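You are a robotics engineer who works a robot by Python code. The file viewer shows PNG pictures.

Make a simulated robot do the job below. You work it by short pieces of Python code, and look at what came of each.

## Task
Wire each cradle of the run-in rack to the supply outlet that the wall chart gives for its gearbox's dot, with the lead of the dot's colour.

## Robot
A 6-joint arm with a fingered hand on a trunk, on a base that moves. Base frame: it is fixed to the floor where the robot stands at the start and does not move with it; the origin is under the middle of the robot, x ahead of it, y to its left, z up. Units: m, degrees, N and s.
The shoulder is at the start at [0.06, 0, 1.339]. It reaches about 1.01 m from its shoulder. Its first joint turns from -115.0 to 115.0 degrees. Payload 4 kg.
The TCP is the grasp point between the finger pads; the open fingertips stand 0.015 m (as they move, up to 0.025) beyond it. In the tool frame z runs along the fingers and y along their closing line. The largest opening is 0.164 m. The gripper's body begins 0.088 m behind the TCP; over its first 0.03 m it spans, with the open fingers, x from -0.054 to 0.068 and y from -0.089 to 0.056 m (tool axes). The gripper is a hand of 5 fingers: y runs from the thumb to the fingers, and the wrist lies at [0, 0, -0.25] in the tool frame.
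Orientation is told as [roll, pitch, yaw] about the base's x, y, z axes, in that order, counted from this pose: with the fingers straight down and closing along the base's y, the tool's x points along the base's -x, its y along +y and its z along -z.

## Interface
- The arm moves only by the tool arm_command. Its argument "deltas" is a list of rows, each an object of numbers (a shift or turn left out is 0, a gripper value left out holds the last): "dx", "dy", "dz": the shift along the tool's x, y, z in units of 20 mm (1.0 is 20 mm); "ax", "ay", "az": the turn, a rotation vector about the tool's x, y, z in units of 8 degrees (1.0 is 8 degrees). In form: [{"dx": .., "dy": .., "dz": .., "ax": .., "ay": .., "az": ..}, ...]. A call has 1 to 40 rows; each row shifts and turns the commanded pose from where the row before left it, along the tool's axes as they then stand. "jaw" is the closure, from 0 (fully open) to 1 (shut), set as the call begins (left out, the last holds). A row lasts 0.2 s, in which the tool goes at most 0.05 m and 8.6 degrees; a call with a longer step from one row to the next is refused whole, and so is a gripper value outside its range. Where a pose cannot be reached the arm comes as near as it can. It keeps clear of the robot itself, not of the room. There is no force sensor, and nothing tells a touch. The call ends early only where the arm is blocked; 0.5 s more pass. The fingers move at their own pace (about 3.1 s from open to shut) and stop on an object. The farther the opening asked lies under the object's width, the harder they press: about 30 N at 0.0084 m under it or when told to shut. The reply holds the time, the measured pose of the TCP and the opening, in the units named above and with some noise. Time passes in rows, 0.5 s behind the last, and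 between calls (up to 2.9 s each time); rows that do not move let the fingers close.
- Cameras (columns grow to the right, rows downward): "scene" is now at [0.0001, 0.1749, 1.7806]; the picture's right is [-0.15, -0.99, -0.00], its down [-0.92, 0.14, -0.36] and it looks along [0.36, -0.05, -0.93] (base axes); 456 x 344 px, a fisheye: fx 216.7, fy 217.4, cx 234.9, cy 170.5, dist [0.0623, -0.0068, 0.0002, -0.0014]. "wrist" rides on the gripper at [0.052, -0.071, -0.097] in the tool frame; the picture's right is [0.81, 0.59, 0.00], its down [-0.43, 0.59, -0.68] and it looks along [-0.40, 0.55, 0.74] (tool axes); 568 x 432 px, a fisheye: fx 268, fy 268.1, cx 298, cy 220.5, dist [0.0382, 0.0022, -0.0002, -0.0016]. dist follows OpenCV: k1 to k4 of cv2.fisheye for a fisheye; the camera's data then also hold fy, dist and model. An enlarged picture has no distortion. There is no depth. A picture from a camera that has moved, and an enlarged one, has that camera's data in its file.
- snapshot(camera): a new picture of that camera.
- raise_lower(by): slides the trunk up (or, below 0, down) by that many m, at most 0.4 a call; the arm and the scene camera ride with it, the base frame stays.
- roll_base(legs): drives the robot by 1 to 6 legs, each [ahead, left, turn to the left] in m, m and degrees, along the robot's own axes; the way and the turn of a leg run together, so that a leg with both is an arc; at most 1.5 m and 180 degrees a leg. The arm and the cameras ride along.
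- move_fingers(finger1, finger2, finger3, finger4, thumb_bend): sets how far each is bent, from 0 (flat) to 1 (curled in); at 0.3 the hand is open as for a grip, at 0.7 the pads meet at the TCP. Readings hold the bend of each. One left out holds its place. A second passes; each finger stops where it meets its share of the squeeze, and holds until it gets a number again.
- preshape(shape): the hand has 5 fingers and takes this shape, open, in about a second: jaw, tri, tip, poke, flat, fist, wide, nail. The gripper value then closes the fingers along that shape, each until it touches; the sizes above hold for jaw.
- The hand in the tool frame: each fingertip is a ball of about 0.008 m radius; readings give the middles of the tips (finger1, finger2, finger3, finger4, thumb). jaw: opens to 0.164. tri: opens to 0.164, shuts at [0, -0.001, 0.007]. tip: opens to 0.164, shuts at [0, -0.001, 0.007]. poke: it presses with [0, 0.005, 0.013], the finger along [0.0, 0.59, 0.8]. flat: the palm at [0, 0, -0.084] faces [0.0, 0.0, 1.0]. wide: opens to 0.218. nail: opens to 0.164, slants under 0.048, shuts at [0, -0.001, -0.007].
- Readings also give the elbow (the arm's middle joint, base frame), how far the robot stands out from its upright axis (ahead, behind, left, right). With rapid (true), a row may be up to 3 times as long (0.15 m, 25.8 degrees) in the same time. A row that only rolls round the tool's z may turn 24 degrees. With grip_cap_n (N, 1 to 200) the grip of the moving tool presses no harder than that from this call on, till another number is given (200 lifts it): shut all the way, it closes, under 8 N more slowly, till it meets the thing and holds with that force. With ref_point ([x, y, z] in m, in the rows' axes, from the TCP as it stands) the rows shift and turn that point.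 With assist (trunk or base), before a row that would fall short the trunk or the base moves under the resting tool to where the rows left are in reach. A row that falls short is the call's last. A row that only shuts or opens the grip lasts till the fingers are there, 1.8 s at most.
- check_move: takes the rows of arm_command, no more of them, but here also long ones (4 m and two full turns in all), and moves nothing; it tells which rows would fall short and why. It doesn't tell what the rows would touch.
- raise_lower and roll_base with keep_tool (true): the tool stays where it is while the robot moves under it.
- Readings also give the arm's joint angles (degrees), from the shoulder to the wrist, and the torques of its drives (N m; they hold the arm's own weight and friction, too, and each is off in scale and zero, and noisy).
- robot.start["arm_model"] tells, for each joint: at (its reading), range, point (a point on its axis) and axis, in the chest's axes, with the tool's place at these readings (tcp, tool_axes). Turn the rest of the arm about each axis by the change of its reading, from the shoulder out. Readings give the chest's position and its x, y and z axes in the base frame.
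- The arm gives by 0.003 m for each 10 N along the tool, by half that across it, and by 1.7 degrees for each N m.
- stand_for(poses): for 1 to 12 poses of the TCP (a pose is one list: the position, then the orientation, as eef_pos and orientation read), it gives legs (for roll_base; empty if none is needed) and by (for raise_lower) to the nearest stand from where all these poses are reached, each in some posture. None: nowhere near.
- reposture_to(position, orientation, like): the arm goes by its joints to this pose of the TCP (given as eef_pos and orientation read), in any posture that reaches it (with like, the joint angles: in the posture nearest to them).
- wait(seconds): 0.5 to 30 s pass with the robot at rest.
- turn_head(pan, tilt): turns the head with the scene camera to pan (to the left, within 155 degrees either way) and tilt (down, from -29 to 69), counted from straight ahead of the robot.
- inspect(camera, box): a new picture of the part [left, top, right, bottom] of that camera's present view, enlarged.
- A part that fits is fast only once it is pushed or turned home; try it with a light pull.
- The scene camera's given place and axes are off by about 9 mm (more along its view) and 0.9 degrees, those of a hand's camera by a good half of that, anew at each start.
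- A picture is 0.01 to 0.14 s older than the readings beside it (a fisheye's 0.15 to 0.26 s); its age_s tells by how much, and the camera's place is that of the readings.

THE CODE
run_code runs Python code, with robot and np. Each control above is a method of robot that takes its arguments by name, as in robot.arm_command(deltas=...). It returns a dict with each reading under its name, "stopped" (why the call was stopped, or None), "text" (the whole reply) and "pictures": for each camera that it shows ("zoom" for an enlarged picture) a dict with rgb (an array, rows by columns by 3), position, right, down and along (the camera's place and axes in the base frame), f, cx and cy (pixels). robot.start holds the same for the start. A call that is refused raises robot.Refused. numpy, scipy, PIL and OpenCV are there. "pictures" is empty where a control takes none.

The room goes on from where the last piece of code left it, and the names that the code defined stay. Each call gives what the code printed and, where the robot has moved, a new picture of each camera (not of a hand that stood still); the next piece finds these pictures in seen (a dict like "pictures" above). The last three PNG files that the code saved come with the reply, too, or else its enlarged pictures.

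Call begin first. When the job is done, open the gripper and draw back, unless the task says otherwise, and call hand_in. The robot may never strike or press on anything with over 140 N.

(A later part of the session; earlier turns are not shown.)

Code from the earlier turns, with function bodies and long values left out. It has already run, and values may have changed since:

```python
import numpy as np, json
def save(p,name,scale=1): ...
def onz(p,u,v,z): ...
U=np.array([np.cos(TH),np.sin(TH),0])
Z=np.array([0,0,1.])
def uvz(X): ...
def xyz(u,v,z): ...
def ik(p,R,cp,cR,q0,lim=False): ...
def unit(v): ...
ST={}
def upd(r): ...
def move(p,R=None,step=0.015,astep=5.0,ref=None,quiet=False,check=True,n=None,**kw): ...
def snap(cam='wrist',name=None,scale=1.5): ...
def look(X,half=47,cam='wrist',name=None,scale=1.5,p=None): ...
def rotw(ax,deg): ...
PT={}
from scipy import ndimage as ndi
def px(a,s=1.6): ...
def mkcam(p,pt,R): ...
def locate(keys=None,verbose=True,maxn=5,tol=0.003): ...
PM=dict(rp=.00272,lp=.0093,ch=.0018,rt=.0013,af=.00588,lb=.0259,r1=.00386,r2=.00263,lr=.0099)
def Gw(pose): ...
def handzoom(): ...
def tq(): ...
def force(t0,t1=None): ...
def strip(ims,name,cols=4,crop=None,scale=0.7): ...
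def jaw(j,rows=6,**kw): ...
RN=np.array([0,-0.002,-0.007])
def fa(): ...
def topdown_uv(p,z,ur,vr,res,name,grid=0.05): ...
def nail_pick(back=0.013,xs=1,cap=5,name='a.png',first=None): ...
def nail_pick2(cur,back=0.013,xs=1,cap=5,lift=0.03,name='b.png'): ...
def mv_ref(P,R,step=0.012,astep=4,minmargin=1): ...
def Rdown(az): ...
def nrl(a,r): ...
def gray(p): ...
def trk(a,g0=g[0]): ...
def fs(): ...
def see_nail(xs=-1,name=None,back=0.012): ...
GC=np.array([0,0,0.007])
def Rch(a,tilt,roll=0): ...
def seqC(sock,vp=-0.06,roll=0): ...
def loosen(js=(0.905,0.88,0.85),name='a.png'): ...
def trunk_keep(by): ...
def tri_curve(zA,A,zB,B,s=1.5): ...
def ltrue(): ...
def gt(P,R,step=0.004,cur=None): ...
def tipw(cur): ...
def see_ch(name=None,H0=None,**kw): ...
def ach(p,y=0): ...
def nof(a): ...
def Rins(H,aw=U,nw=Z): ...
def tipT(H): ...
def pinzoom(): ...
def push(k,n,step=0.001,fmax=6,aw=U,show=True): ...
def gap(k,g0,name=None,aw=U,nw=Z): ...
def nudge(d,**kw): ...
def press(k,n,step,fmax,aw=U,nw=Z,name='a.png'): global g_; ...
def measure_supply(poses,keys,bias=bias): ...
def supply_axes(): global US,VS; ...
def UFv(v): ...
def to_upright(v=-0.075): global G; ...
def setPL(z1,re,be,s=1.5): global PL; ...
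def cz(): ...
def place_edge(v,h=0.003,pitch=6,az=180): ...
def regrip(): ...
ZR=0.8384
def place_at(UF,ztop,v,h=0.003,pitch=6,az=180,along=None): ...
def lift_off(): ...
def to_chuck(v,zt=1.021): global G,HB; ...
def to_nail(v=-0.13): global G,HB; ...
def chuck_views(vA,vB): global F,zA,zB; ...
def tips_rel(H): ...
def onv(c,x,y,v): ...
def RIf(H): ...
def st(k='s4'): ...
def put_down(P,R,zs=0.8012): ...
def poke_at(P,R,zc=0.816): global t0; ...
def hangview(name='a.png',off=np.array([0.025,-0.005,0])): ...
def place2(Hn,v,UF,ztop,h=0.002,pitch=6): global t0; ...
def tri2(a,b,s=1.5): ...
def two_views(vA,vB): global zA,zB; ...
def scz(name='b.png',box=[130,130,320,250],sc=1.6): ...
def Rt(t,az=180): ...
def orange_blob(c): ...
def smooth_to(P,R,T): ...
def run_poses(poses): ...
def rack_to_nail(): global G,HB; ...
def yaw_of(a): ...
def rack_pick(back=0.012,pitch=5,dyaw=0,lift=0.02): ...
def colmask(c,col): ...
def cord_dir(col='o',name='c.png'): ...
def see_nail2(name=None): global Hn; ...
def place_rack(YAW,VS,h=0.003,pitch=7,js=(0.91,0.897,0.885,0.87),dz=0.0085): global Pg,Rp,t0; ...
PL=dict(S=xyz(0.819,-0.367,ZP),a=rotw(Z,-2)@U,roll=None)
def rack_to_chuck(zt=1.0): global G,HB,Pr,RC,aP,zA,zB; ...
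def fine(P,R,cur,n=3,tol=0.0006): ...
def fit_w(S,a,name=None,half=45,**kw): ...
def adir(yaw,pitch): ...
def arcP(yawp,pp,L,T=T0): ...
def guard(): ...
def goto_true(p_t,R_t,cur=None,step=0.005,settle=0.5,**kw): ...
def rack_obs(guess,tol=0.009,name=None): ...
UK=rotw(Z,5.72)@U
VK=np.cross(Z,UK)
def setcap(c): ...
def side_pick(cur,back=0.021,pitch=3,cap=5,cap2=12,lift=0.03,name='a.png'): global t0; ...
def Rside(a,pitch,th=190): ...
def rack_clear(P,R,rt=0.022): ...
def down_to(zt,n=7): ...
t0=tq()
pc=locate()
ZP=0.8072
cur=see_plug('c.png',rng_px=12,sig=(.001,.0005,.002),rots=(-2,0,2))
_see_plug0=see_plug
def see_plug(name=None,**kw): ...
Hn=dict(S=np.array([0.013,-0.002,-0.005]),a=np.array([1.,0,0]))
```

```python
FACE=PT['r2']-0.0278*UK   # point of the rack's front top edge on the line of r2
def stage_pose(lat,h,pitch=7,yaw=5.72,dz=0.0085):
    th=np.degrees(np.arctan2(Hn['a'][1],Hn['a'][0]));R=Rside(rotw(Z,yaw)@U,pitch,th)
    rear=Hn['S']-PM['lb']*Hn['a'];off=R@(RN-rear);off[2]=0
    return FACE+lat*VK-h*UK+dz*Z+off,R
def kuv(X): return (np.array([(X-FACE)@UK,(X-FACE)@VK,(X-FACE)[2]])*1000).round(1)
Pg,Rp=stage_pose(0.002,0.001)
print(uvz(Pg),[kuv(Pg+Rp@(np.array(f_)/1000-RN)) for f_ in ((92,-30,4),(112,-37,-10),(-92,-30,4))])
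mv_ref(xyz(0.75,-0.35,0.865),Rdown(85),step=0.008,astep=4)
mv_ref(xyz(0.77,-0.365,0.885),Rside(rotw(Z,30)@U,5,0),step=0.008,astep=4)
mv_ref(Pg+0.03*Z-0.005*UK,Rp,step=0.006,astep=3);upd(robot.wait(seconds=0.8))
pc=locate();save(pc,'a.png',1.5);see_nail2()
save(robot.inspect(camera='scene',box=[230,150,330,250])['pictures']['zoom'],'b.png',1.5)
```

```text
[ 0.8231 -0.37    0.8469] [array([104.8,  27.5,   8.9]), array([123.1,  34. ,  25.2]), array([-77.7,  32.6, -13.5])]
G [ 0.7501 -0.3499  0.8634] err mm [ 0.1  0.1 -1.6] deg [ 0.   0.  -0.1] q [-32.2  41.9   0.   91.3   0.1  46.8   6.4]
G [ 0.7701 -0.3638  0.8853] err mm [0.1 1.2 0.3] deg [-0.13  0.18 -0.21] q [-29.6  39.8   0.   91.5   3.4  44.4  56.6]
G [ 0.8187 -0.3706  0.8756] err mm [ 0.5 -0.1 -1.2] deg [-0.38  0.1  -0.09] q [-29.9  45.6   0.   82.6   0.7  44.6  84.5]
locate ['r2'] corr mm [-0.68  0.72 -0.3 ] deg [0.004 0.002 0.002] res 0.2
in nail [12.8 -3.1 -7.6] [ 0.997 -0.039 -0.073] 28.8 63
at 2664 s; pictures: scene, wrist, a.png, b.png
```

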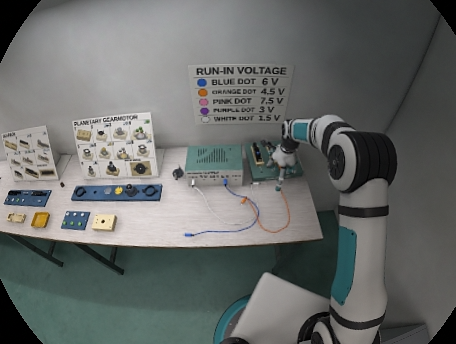

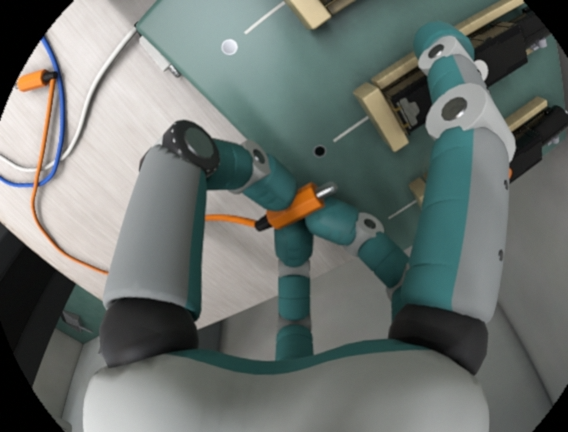

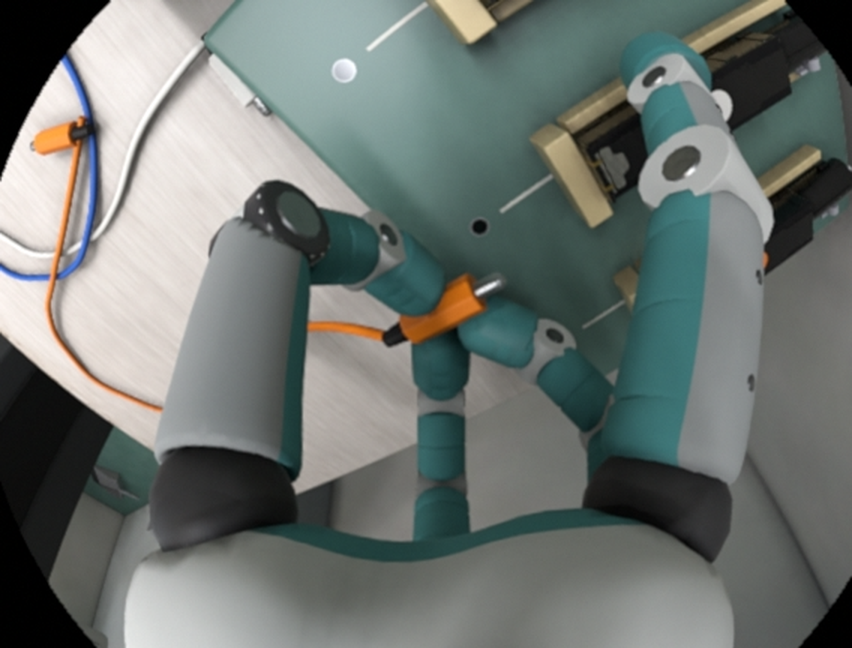

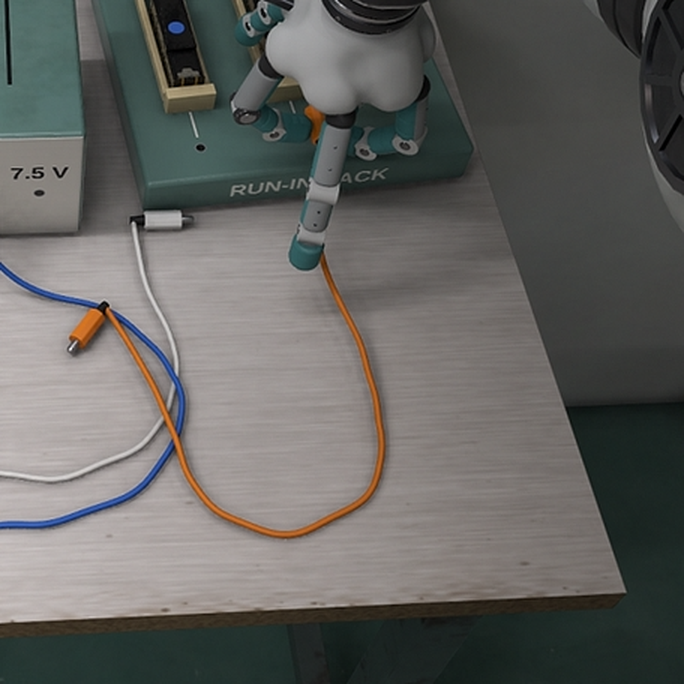

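```python
def place_edge(lat,h,pitch=6.5,js=(0.91,0.897,0.885,0.87)):
    global t0,Pg,Rp
    Pg,Rp=stage_pose(lat,h,pitch)
    print([kuv(Pg+Rp@(np.array(f_)/1000-RN)) for f_ in ((92,-30,4),(112,-37,-10),(-92,-30,4))])
    cur=gt(Pg+0.012*Z-0.002*UK,Rp,step=0.004);t0=tq()
    cur=gt(Pg+0.004*Z-0.001*UK,Rp,step=0.003,cur=cur);print(force(t0).round(1))
    cur=gt(Pg,Rp,step=0.002,cur=cur);print(force(t0).round(1),fa())
    see_nail2();print('rear',kuv(cur[0]+cur[1]@(Hn['S']-0.0259*Hn['a'])),'S',kuv(cur[0]+cur[1]@Hn['S']))
    if js: loosen(js=js)
place_edge(0.008,0.0012)
F_=fit_w(Pg+0.012*UK-0.0026*Z,UK,'b.png',half=50);print('rear',kuv(F_['S']-0.0259*F_['a']),'yaw',yaw_of(F_['a']))
```

```text
[array([105.3,  31.7,   8.1]), array([123.8,  37.9,  24.3]), array([-77.4,  39. , -12.7])]
ring [ 821.4 -364.6  859.9] want [ 820.8 -364.8  858.9]
ring [ 821.3 -365.1  850.9] want [ 821.8 -364.7  850.9]
[ 0.2  0.  -0.4]
ring [ 823.5 -364.8  846.6] want [ 822.8 -364.7  846.9]
[0.1 0.1 0.8] [[90, -30, 6], [7, 10, -8], [-8, 10, -7], [-88, -28, 5], [0, -14, -8]]
in nail [12.7 -3.2 -7.5] [ 0.996 -0.044 -0.076] 34.1 60
rear [-0.5  7.8  5.2] S [24.9  7.9 10.1]
0.0208
S [ 835.9 -365.1  844.4] [0.9973 0.0571 0.0462] rear [ 810.1 -366.6  843.2] 43.3 112
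rear [-1.2  6.7  4.8] yaw 3.276491507076782
at 2679 s; pictures: scene, wrist, a.png, b.png
```

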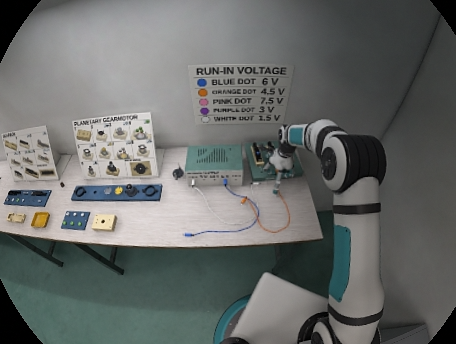

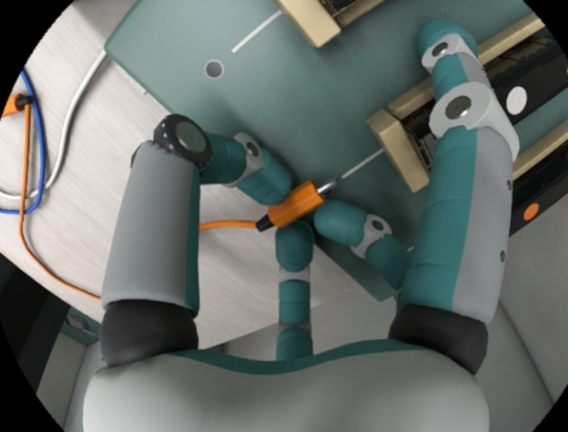

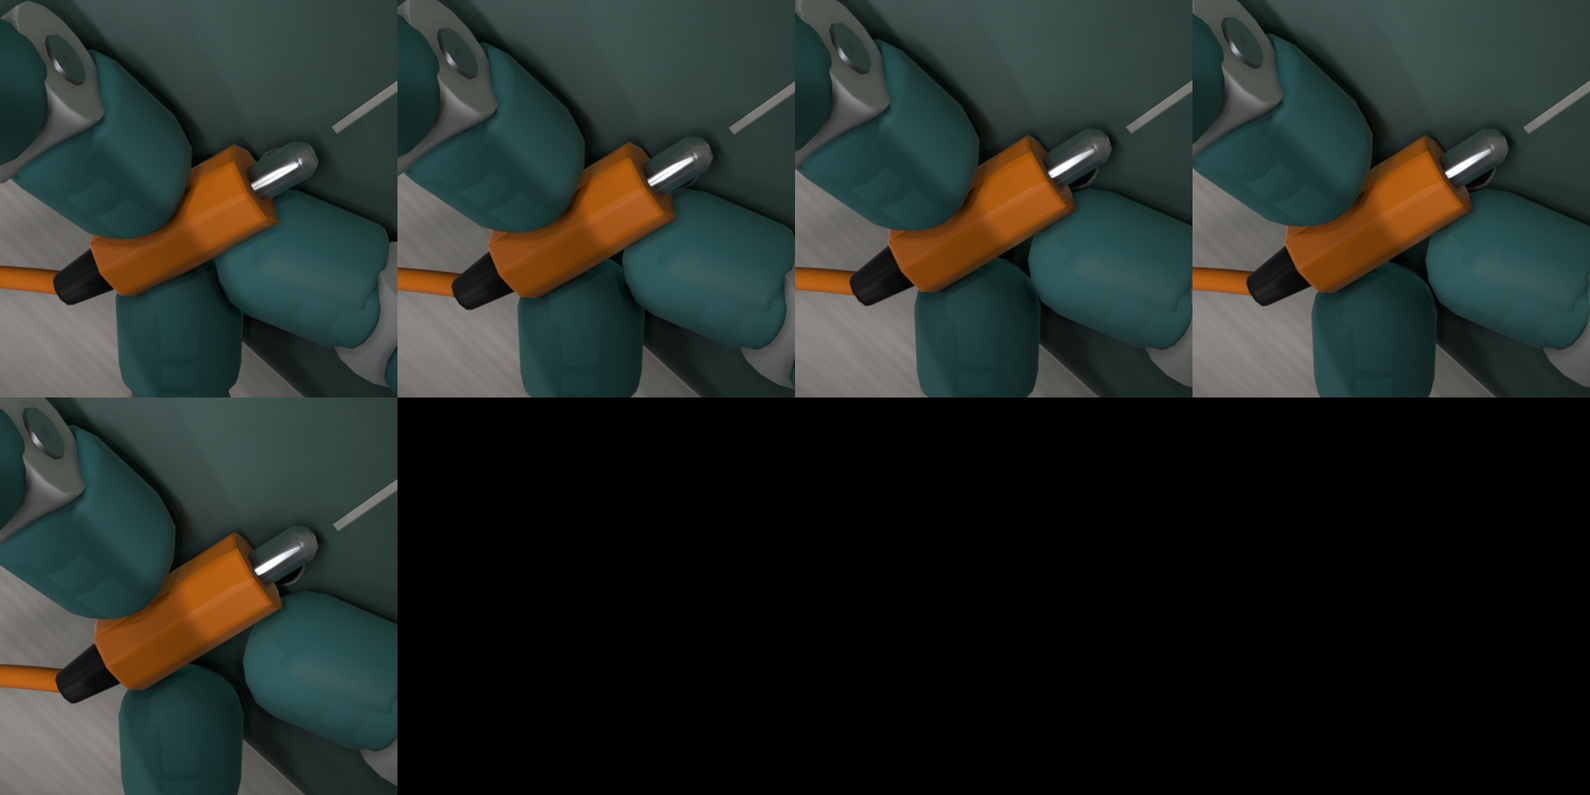

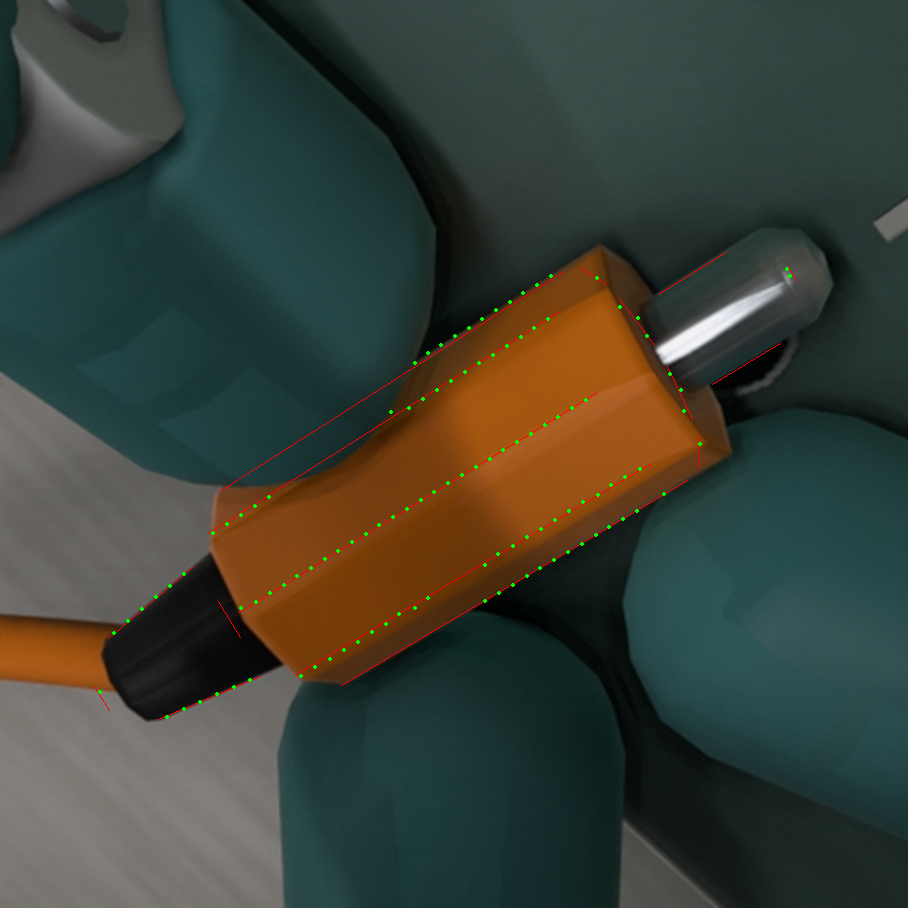

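```python
PL.update(S=F_['S']+0.0012*F_['a'],a=unit([F_['a'][0],F_['a'][1],0]));PL['S'][2]=ZR+0.0059
jaw(0.85,3);lift_off();move(ST['cp_']+0.05*Z,step=0.012,quiet=True)
mv_ref(xyz(0.74,-0.39,0.96),Rdown(0),step=0.015)
upd(robot.preshape(shape='tri'));jaw(0.72,10,grip_cap_n=200);G=GC.copy();HB=[225,100,365,240];print(fa())
Pr=PL['S']-0.0259*PL['a']
for zt in (0.86,0.9,0.95,1.0,1.05):
    cp_=ST['cp'].copy();cp_[2]=zt;q_=ST['q'].copy();out=[]
    for P_,R_ in ((xyz(0.74,-0.39,0.96),Rdown(0)),(xyz(0.74,-0.39,0.95),rotw(VK,-20)@Rdown(-35)),(xyz(0.74,-0.39,0.93),Rch(rotw(Z,15)@U,50)),(xyz(0.75,-0.38,0.89),Rch(rotw(Z,8)@U,30)),(Pr-0.05*UK+0.01*Z,Rch(rotw(Z,5)@U,15)),(Pr-0.005*UK,Rch(rotw(Z,5)@U,15))):
        q_,e_=ik(P_-R_@G,R_,cp_,ST['cR'],q_);out.append(q_[[1,3,4,5,6]].round(0).astype(int).tolist())
    print(zt,out)
```

```text
G [ 0.7403 -0.3898  0.9587] err mm [ 0.3  0.2 -1.3] deg [ 0.06 -0.13  0.  ] q [-28.   31.4   0.   93.1   0.2  55.1  87.1]
[[113, -37, -10], [18, 25, 8], [-18, 25, 6], [-112, -36, -10], [0, -31, 6]]
0.86 [[22, 67, 0, 91, 87], [7, 91, 4, 63, 119], [-3, 111, 26, 38, 139], [-5, 129, 104, 14, 68], [4, 137, 163, 37, 11], [11, 130, 165, 36, 10]]
0.9 [[22, 73, 0, 85, 87], [7, 96, 4, 57, 119], [-1, 115, 30, 33, 134], [-1, 132, 125, 17, 46], [10, 138, 166, 43, 8], [16, 130, 167, 42, 7]]
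0.95 [[22, 80, 0, 78, 87], [9, 101, 5, 50, 118], [2, 119, 37, 27, 126], [5, 134, 142, 23, 28], [18, 138, 167, 51, 5], [24, 130, 169, 49, 5]]
1.0 [[23, 85, 0, 72, 87], [11, 105, 5, 44, 118], [6, 122, 49, 21, 114], [12, 135, 151, 29, 18], [27, 136, 168, 59, 3], [32, 128, 170, 56, 4]]
1.05 [[26, 89, 0, 65, 87], [15, 109, 6, 37, 117], [11, 124, 66, 17, 95], [20, 135, 156, 36, 11], [36, 134, 169, 65, 2], [40, 126, 170, 61, 3]]
at 2691 s; pictures: scene, wrist
```

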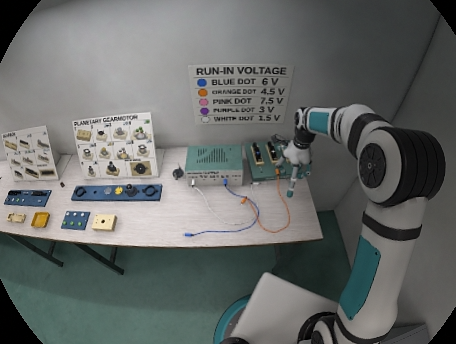

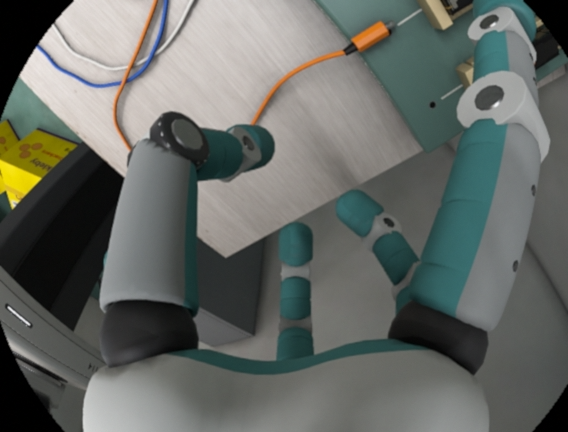

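```python
def to_left_chuck(zt=0.90):
    mv_ref(xyz(0.74,-0.39,0.95),rotw(VK,-20)@Rdown(-35),step=0.015,astep=5)
    mv_ref(xyz(0.74,-0.39,0.93),Rch(rotw(Z,18)@U,50),step=0.015,astep=4)
    trunk_keep(zt-ST['cp'][2])
    mv_ref(xyz(0.745,-0.385,0.905),Rch(rotw(Z,16)@U,30),step=0.012,astep=2)
to_left_chuck()
upd(robot.wait(seconds=0.6));pc=locate();zA=mkcam(look(Pr-0.02*UK-0.008*Z,75,p=pc,name='a.png'),*pc['tool'])
RC=Rch(rotw(Z,11)@U,17)
mv_ref(Pr-0.05*UK+0.018*Z,RC,step=0.008,astep=2);upd(robot.wait(seconds=0.6))
pc=locate();zB=mkcam(look(Pr-0.02*UK-0.008*Z,85,p=pc,name='b.png'),*pc['tool'])
save(robot.inspect(camera='scene',box=[190,90,350,230])['pictures']['zoom'],'c.png',1.4)
```

```text
G [ 0.7407 -0.3906  0.9507] err mm [ 0.7 -0.6  0.7] deg [-0.26 -0.11 -0.05] q [-26.8  20.8   0.  111.6   6.9  27.8 115.3]
G [ 0.7394 -0.391   0.9275] err mm [-0.6 -1.  -2.6] deg [-0.21 -0.19  0.  ] q [-20.4  20.5   0.  124.8  96.1  17.9  60.8]
trunk 0.903 [array([ 0.6,  0.7, -0.6]), array([-0.3, -0.2,  0.1])] [-20.4  -0.2   0.  114.3  33.3  33.9 128.6] [ 0.2019 -0.3681  1.2559]
G [ 0.7442 -0.3854  0.9055] err mm [-0.8 -0.4  0.5] deg [ 0.11  0.09 -0.3 ] q [-18.1  -0.9   0.  129.6 101.5  25.1  62.1]
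locate ['r3'] corr mm [-0.13  0.19 -0.1 ] deg [0.003 0.002 0.002] res 0.0
G [ 0.7627 -0.3716  0.8623] err mm [ 1.1 -0.1 -0. ] deg [-0.03 -0.2  -0.1 ] q [-22.2   9.    0.  135.9 150.8  40.9  17.1]
locate ['r3'] corr mm [-0.26  0.18 -0.36] deg [ 0.005  0.004 -0.   ] res 0.1
at 2706 s; pictures: scene, wrist, a.png, b.png, c.png
```

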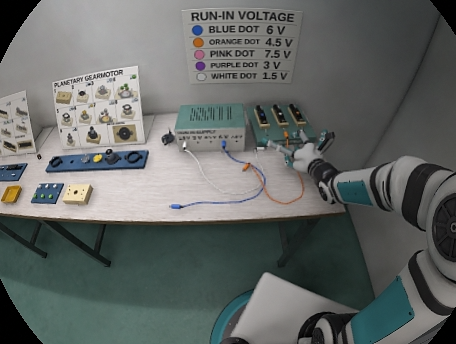

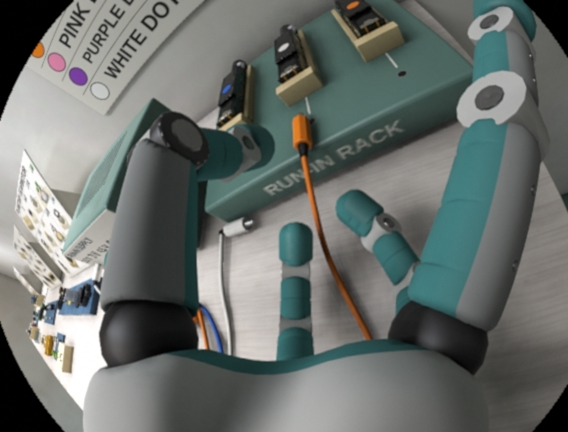

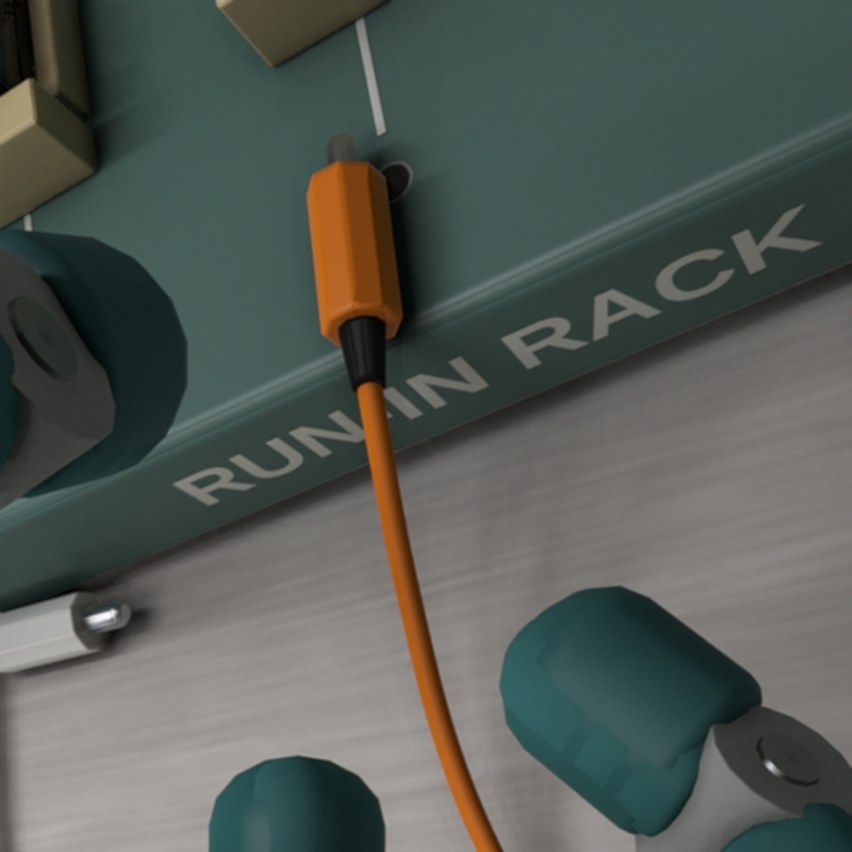

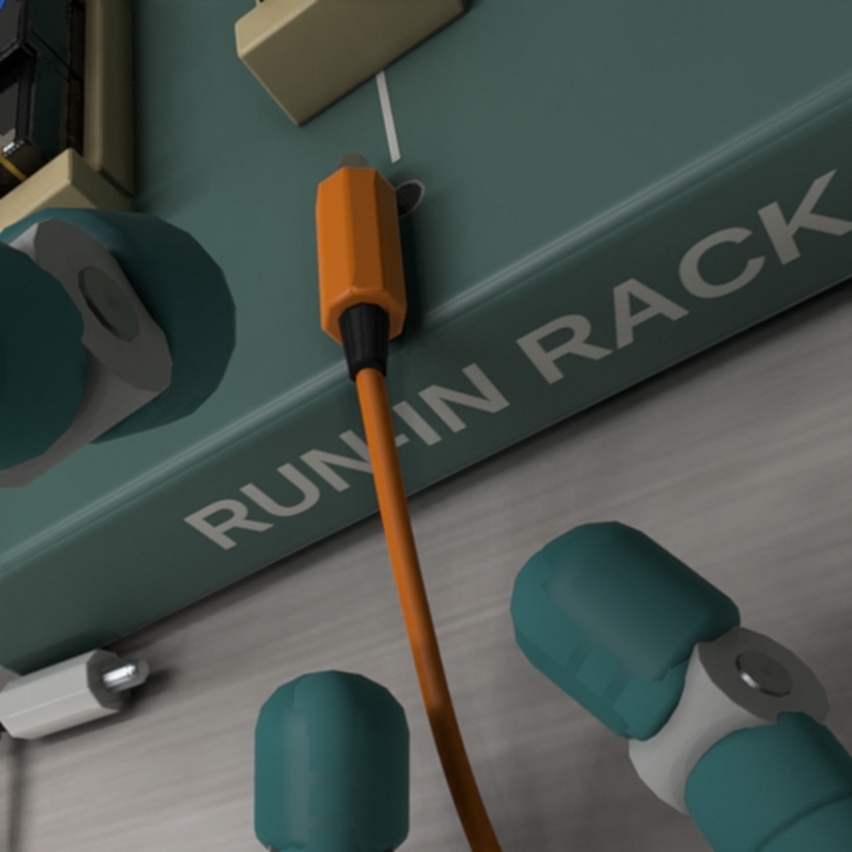

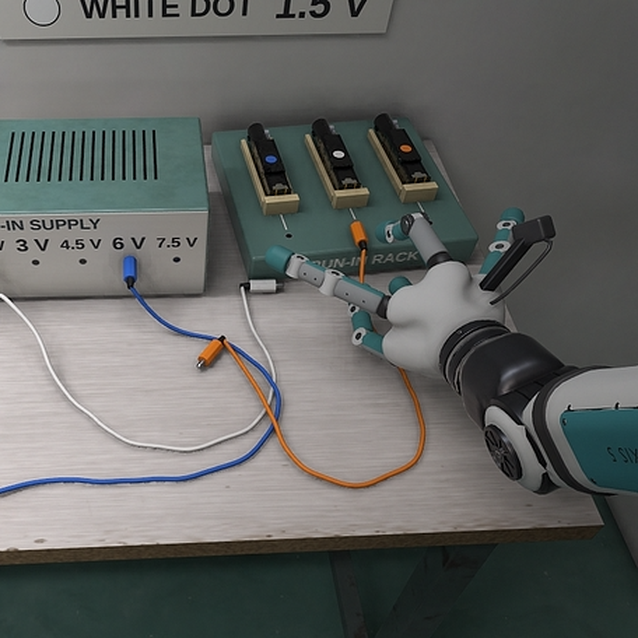

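```python
F_=fit_w(PL['S'],PL['a'],'b.png',half=40,sig=(.002,.0003,.002),asig=(1,4),rng_px=25)
PL.update(S=F_['S'],a=unit([F_['a'][0],F_['a'][1],0]));Pr=PL['S']-0.0259*PL['a'];print('rear',kuv(Pr),'yaw',yaw_of(PL['a']))
RC=Rch(rotw(Z,10)@U,13)
Pring=Pr-PL['a']*max(0.004,(Pr-FACE)@UK+0.0048)+0.004*Z;print(kuv(Pring))
cur=gt(Pring-0.02*UK+0.004*Z,RC,step=0.005);t0=tq();ims=[handzoom()]
jaw(0.82,4);ims.append(handzoom())
cur=gt(Pring-0.006*UK+0.001*Z,RC,step=0.003,cur=cur);print(force(t0).round(1));ims.append(handzoom())
cur=fine(Pring,RC,cur);print(force(t0).round(1),ST['q']);ims.append(handzoom())
print([kuv(cur[0]+cur[1]@np.array(ST['r']['fingertips'][i])) for i in (1,2,4)])
strip(ims,'a.png',cols=4,scale=0.75)
```

```text
S [ 837.6 -365.3  844.4] [0.9994 0.035  0.0023] rear [ 811.7 -366.2  844.3] 53.4 68
rear [0.5 6.9 6. ] yaw 2.0050591520948333
[-4.8  7.3 10. ]
ring [ 786.  -369.2  852.3] want [ 786.5 -368.4  852.4]
ring [ 800.1 -366.1  849.1] want [ 800.5 -367.   849.4]
[ 0.5  0.1 -0.2]
ring [ 804.9 -367.3  848.6] want [ 806.4 -366.4  848.4]
ring [ 805.1 -367.2  848.2] want [ 806.4 -366.4  848.4]
ring [ 805.  -366.6  848.7] want [ 806.4 -366.4  848.4]
[-8.3 -2.2 -0.4] [-24.3  17.9   0.  129.5 157.4  45.8  12.1]
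[array([-10.5,  -7.6,  -6.7]), array([-11.8,  19.3,  -7.2]), array([-2. ,  7.6, 33.2])]
at 2717 s; pictures: scene, wrist, b.png, a.png
```

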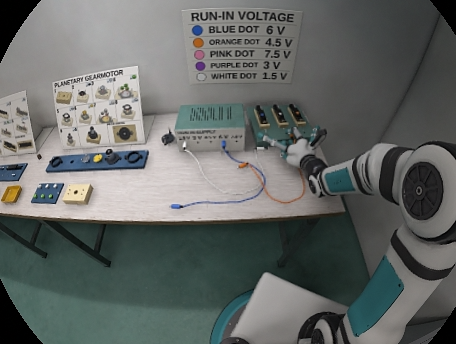

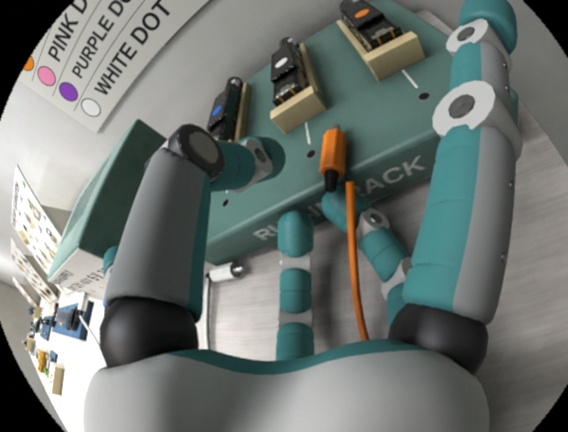

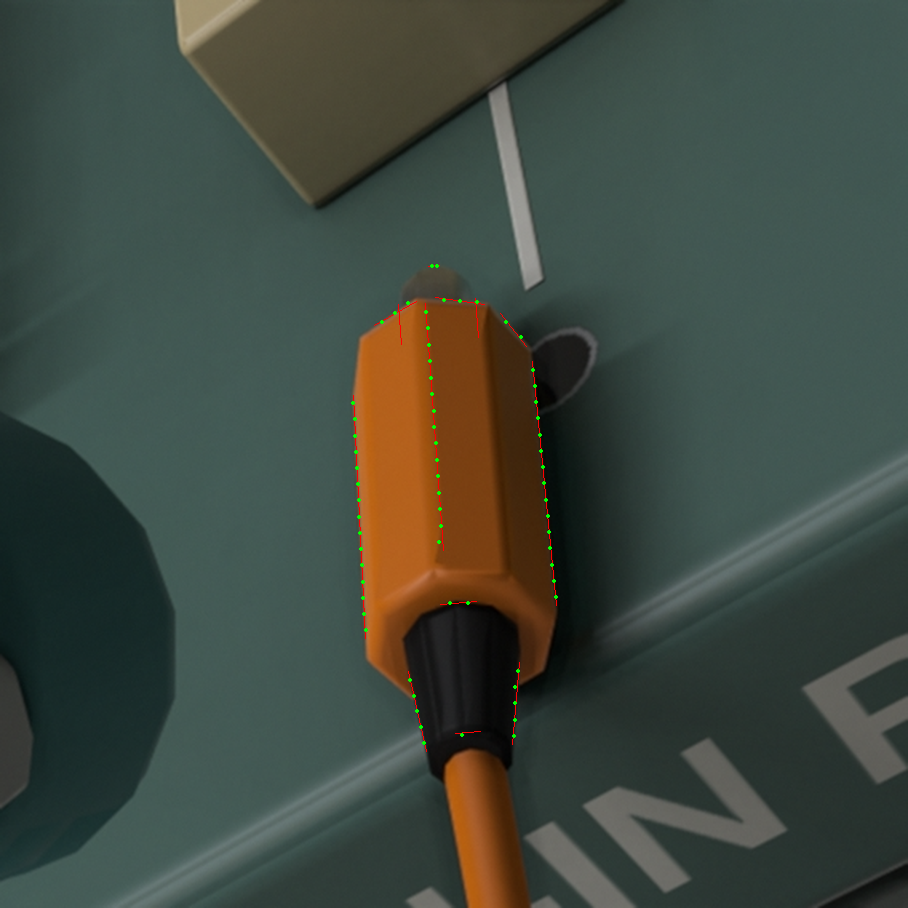

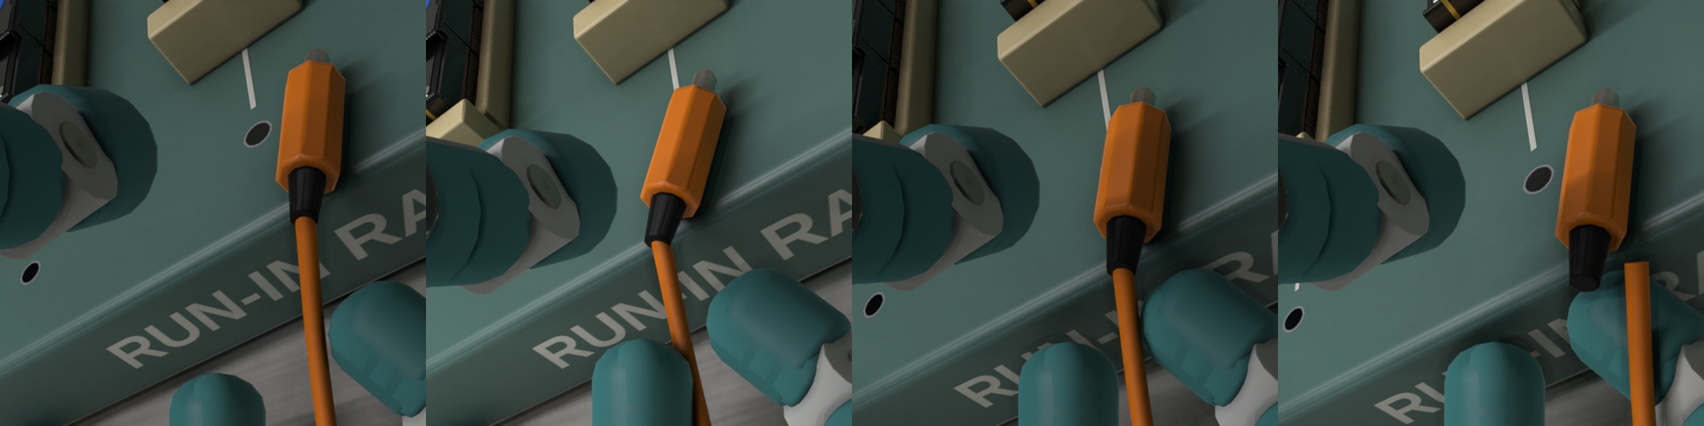

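```python
move(ST['cp_']-0.005*UK,step=0.002,quiet=True);upd(robot.wait(seconds=1.5));print(force(t0).round(1))
pc=locate();cur=ST['true'];print(kuv(Gw(cur)),[kuv(cur[0]+cur[1]@np.array(ST['r']['fingertips'][i])) for i in (1,2,4)])
save(pc,'a.png',1.5)
zB=mkcam(robot.inspect(camera='wrist',box=[255,110,405,260])['pictures']['zoom'],*cur);save(zB,'b.png',1.5)
save(robot.inspect(camera='scene',box=[265,125,345,205])['pictures']['zoom'],'c.png',1.6)
```

```text
[-1.8 -1.1 -0. ]
locate ['s2', 'r1', 'r2', 'r3'] corr mm [-1.27 -0.63 -0.11] deg [-0.02   0.008  0.006] res 0.8
[-7.   7.8 10.3] [array([-9.8, -6.8, -7.9]), array([-12.6,  19.8,  -7.3]), array([-2.9,  8.2, 33.3])]
at 2721 s; pictures: scene, wrist, a.png, b.png, c.png
```

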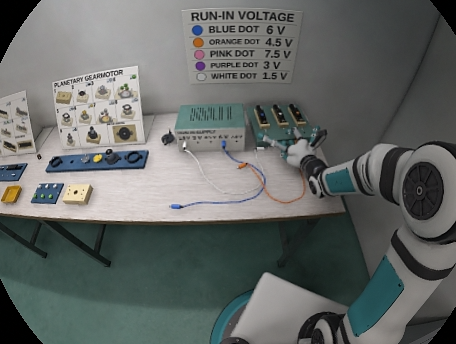

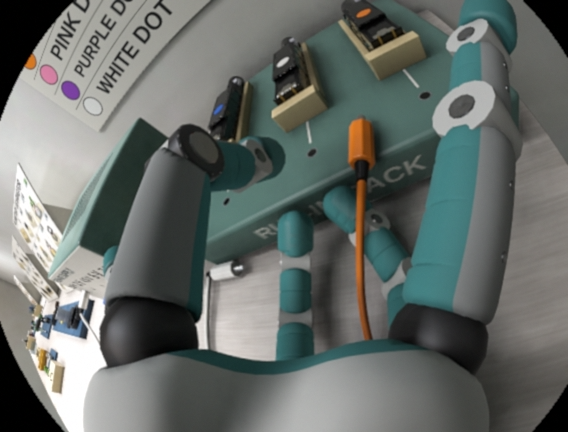

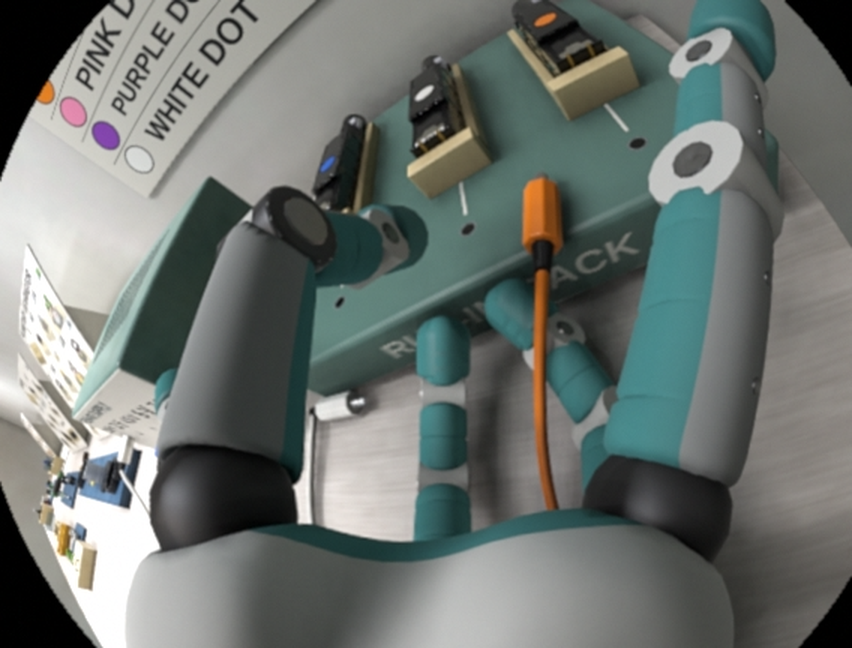

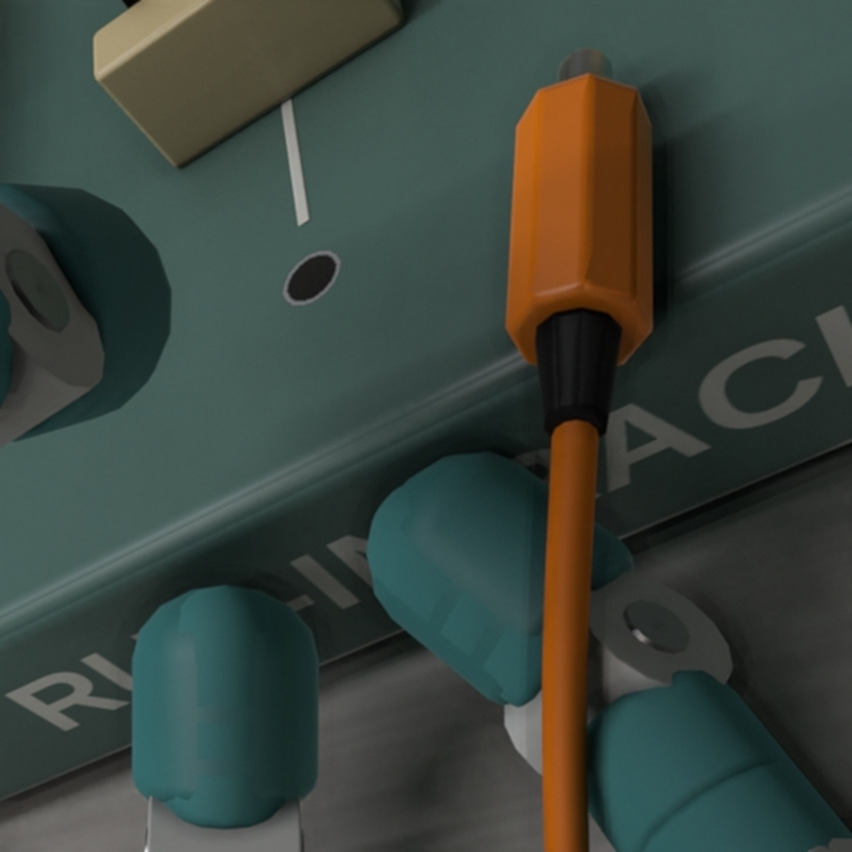

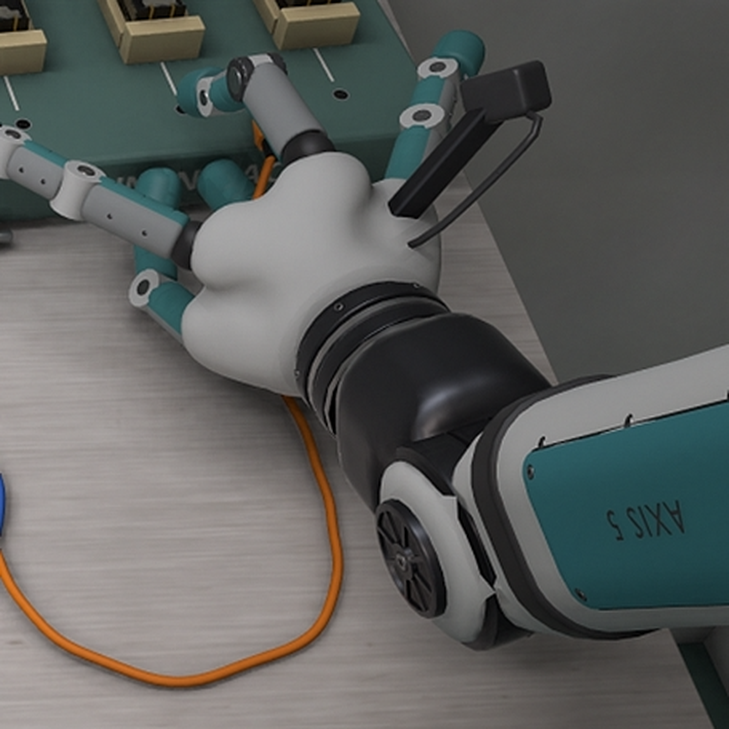

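```python
ZK=ZR+0.0059
Sg=onz(zB,*px((585,130),1.5),ZK);Eg=onz(zB,*px((575,420),1.5),ZK);print(kuv(Sg),kuv(Eg))
def track(S,a,name=None,rng=45):
    F=fit_w(S,a,name,half=45,sig=(.004,.0003,.004),asig=(1.5,8),rng_px=rng,rots=(-12,-8,-4,0,4,8,12))
    PL.update(S=F['S'],a=unit([F['a'][0],F['a'][1],0]));r_=F['S']-0.0259*F['a'];print('   rear',kuv(r_),'yaw %.1f pitch %.1f'%(yaw_of(F['a']),np.degrees(np.arcsin(F['a'][2]))));return r_
a_=unit(Sg-Eg);Pr=track(Eg+0.0358*a_,a_,'b.png')
ims=[snap()]
P_=Gw(ltrue())
cur=gt(P_-0.004*UK-0.008*VK+0.001*Z,Rch(rotw(Z,10)@U,19),step=0.002);ims.append(snap());Pr=track(PL['S'],PL['a'])
cur=gt(P_-0.004*UK-0.016*VK+0.001*Z,Rch(rotw(Z,10)@U,24),step=0.002);ims.append(snap());Pr=track(PL['S'],PL['a'],'c.png')
strip(ims,'a.png',cols=3,scale=1)
```

```text
[ 19.5 -34.5   5.9] [-14.2 -26.    5.9]
S [ 834.9 -405.7  844.8] [ 0.9906 -0.1365 -0.0094] rear [ 809.2 -402.1  845. ] 41.4 80
   rear [ -5.6 -28.6   6.6] yaw -7.8 pitch -0.5
ring [ 801.3 -374.3  849.2] want [ 801.  -374.5  849.7]
S [ 833.3 -409.9  845.2] [ 0.993  -0.1166 -0.0215] rear [ 807.6 -406.9  845.8] 51.0 86
   rear [ -7.7 -33.1   7.4] yaw -6.7 pitch -1.2
ring [ 802.2 -382.2  850.1] want [ 801.8 -382.5  849.7]
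S [ 834.3 -414.   845.3] [ 0.9984 -0.0565 -0.0002] rear [ 808.5 -412.6  845.3] 34.5 61
   rear [ -7.4 -38.8   6.9] yaw -3.2 pitch -0.0
at 2724 s; pictures: scene, wrist, b.png, c.png, a.png
```

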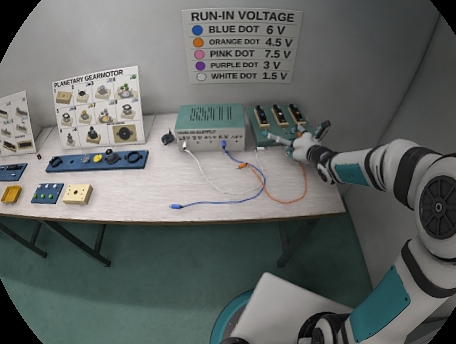

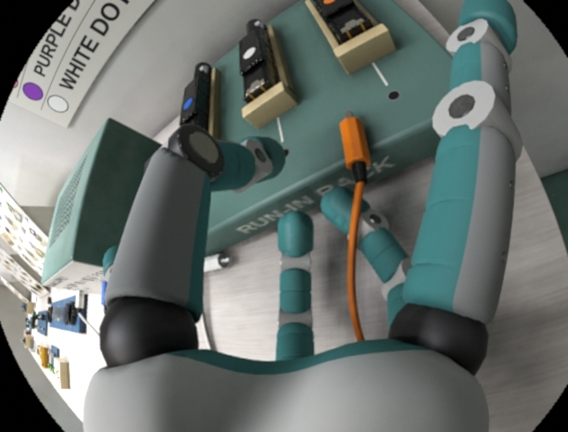

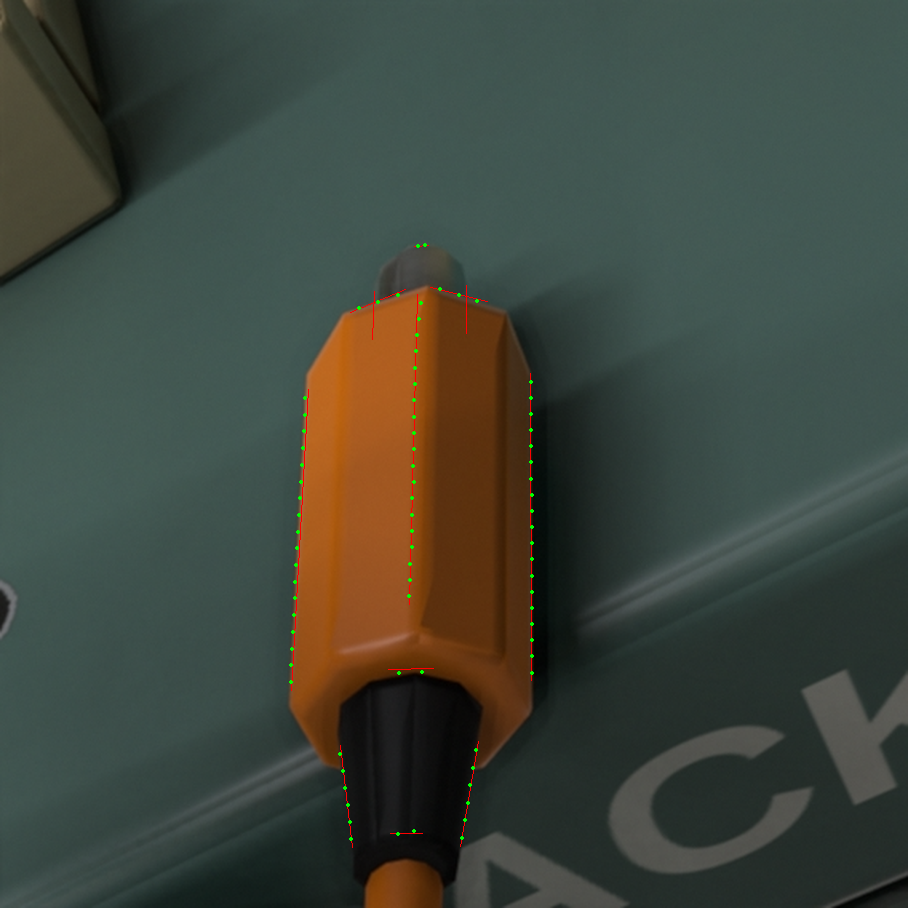

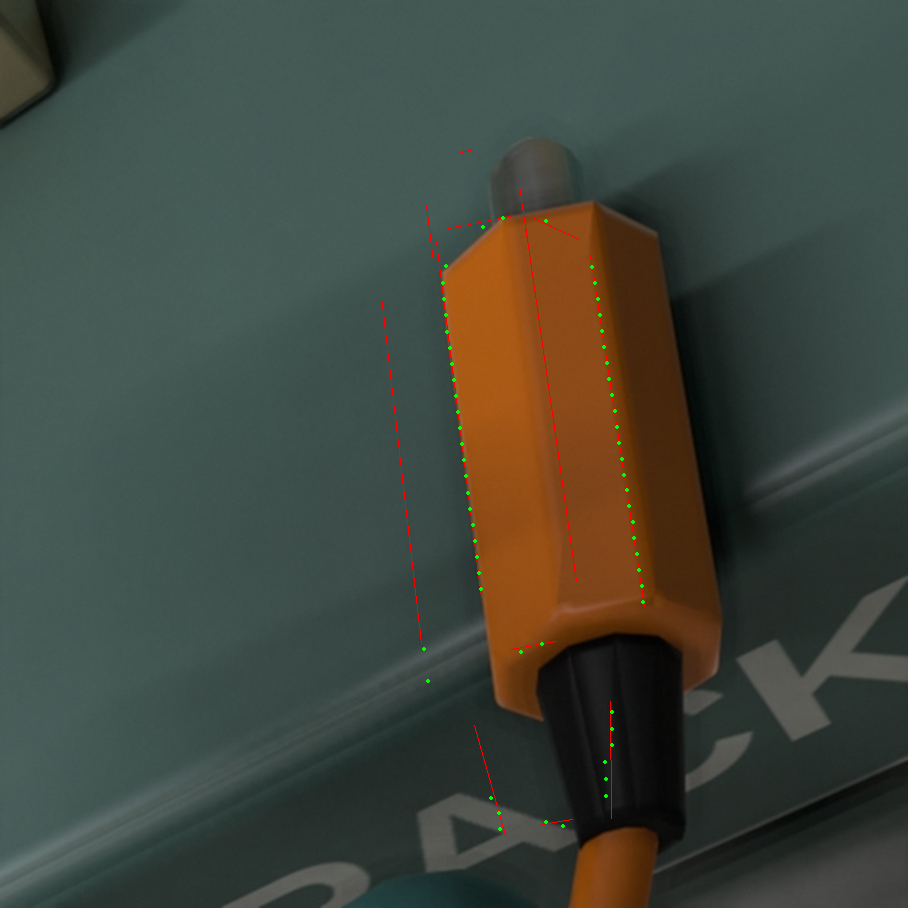

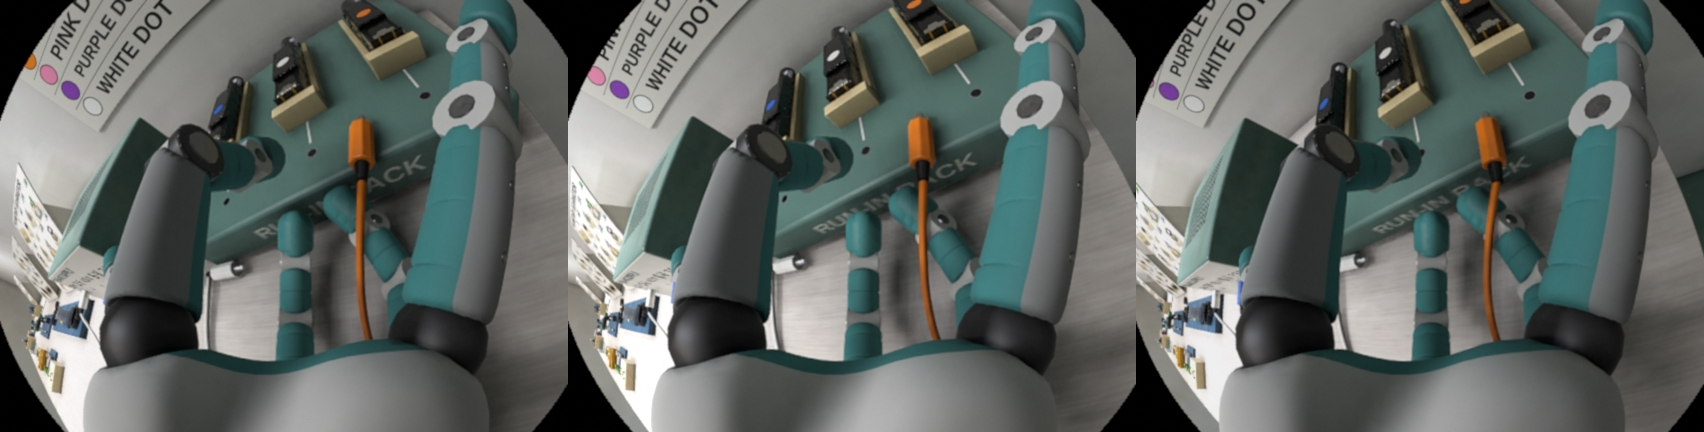

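```python
def quick(name=None):
    """plug body from colour, on the rack's top"""
    pc=locate(verbose=False);z=mkcam(robot.inspect(camera='wrist',box=[250,90,410,250])['pictures']['zoom'],*pc['tool'])
    I=np.asarray(z['rgb']).astype(float);m=COL(I)
    m=ndi.binary_opening(m,iterations=13);lab,nl=ndi.label(m)
    if not nl: return None
    m=lab==1+np.argmax(ndi.sum(m,lab,range(1,nl+1)));yy,xx=np.nonzero(m);c=np.array([xx.mean(),yy.mean()]);w,v=np.linalg.eigh(np.cov(xx,yy));d=v[:,1]*-np.sign(v[1,1])
    C=onz(z,*c,ZK);a=unit(onz(z,*(c+20*d),ZK)-C);return C+0.013*a,a
COL=lambda I:(I[...,0]>1.5*I[...,1])&(I[...,0]>2.5*I[...,2])&(I[...,0]>45)
def track2(name=None):
    S,a=quick();return track(S,a,name,rng=30)
Pr=track2();ims=[snap()]
P_=Gw(ltrue())
for i_ in (1,2,3):
    cur=gt(P_+0.001*i_*UK+0.009*i_*VK+0.0007*i_*Z,Rch(rotw(Z,10)@U,24+2*i_),step=0.002);upd(robot.wait(seconds=0.5));ims.append(snap());Pr=track2('c.png');print(kuv(Gw(cur)))
strip(ims,'a.png',cols=4,scale=0.75)
```

```text
S [ 834.2 -417.5  844.1] [ 0.9983 -0.0567  0.0133] rear [ 808.3 -416.   843.8] 64.5 107
   rear [ -7.9 -42.3   5.4] yaw -3.3 pitch 0.8
ring [ 801.7 -373.6  850.3] want [ 802.3 -373.2  850.8]
S [ 833.3 -412.3  844.1] [ 0.9869 -0.1612  0.0112] rear [ 807.7 -408.1  843.8] 65.4 110
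   rear [ -7.7 -34.3   5.4] yaw -9.3 pitch 0.6
[-10.2   0.6  11.9]
ring [ 801.8 -363.2  852. ] want [ 802.4 -364.1  851.5]
S [ 833.9 -401.   844.3] [ 0.9812 -0.191  -0.0265] rear [ 808.5 -396.1  845. ] 64.0 90
   rear [ -5.7 -22.5   6.6] yaw -11.0 pitch -1.5
[-9.  10.9 13.6]
ring [ 803.9 -355.5  852.2] want [ 802.5 -355.1  852.2]
S [ 834.9 -394.6  844.8] [ 0.9665 -0.2534 -0.0403] rear [ 809.9 -388.   845.8] 38.9 110
   rear [ -3.5 -14.6   7.4] yaw -14.7 pitch -2.3
[-6.2 18.3 13.8]
at 2732 s; pictures: scene, wrist, c.png, a.png
```

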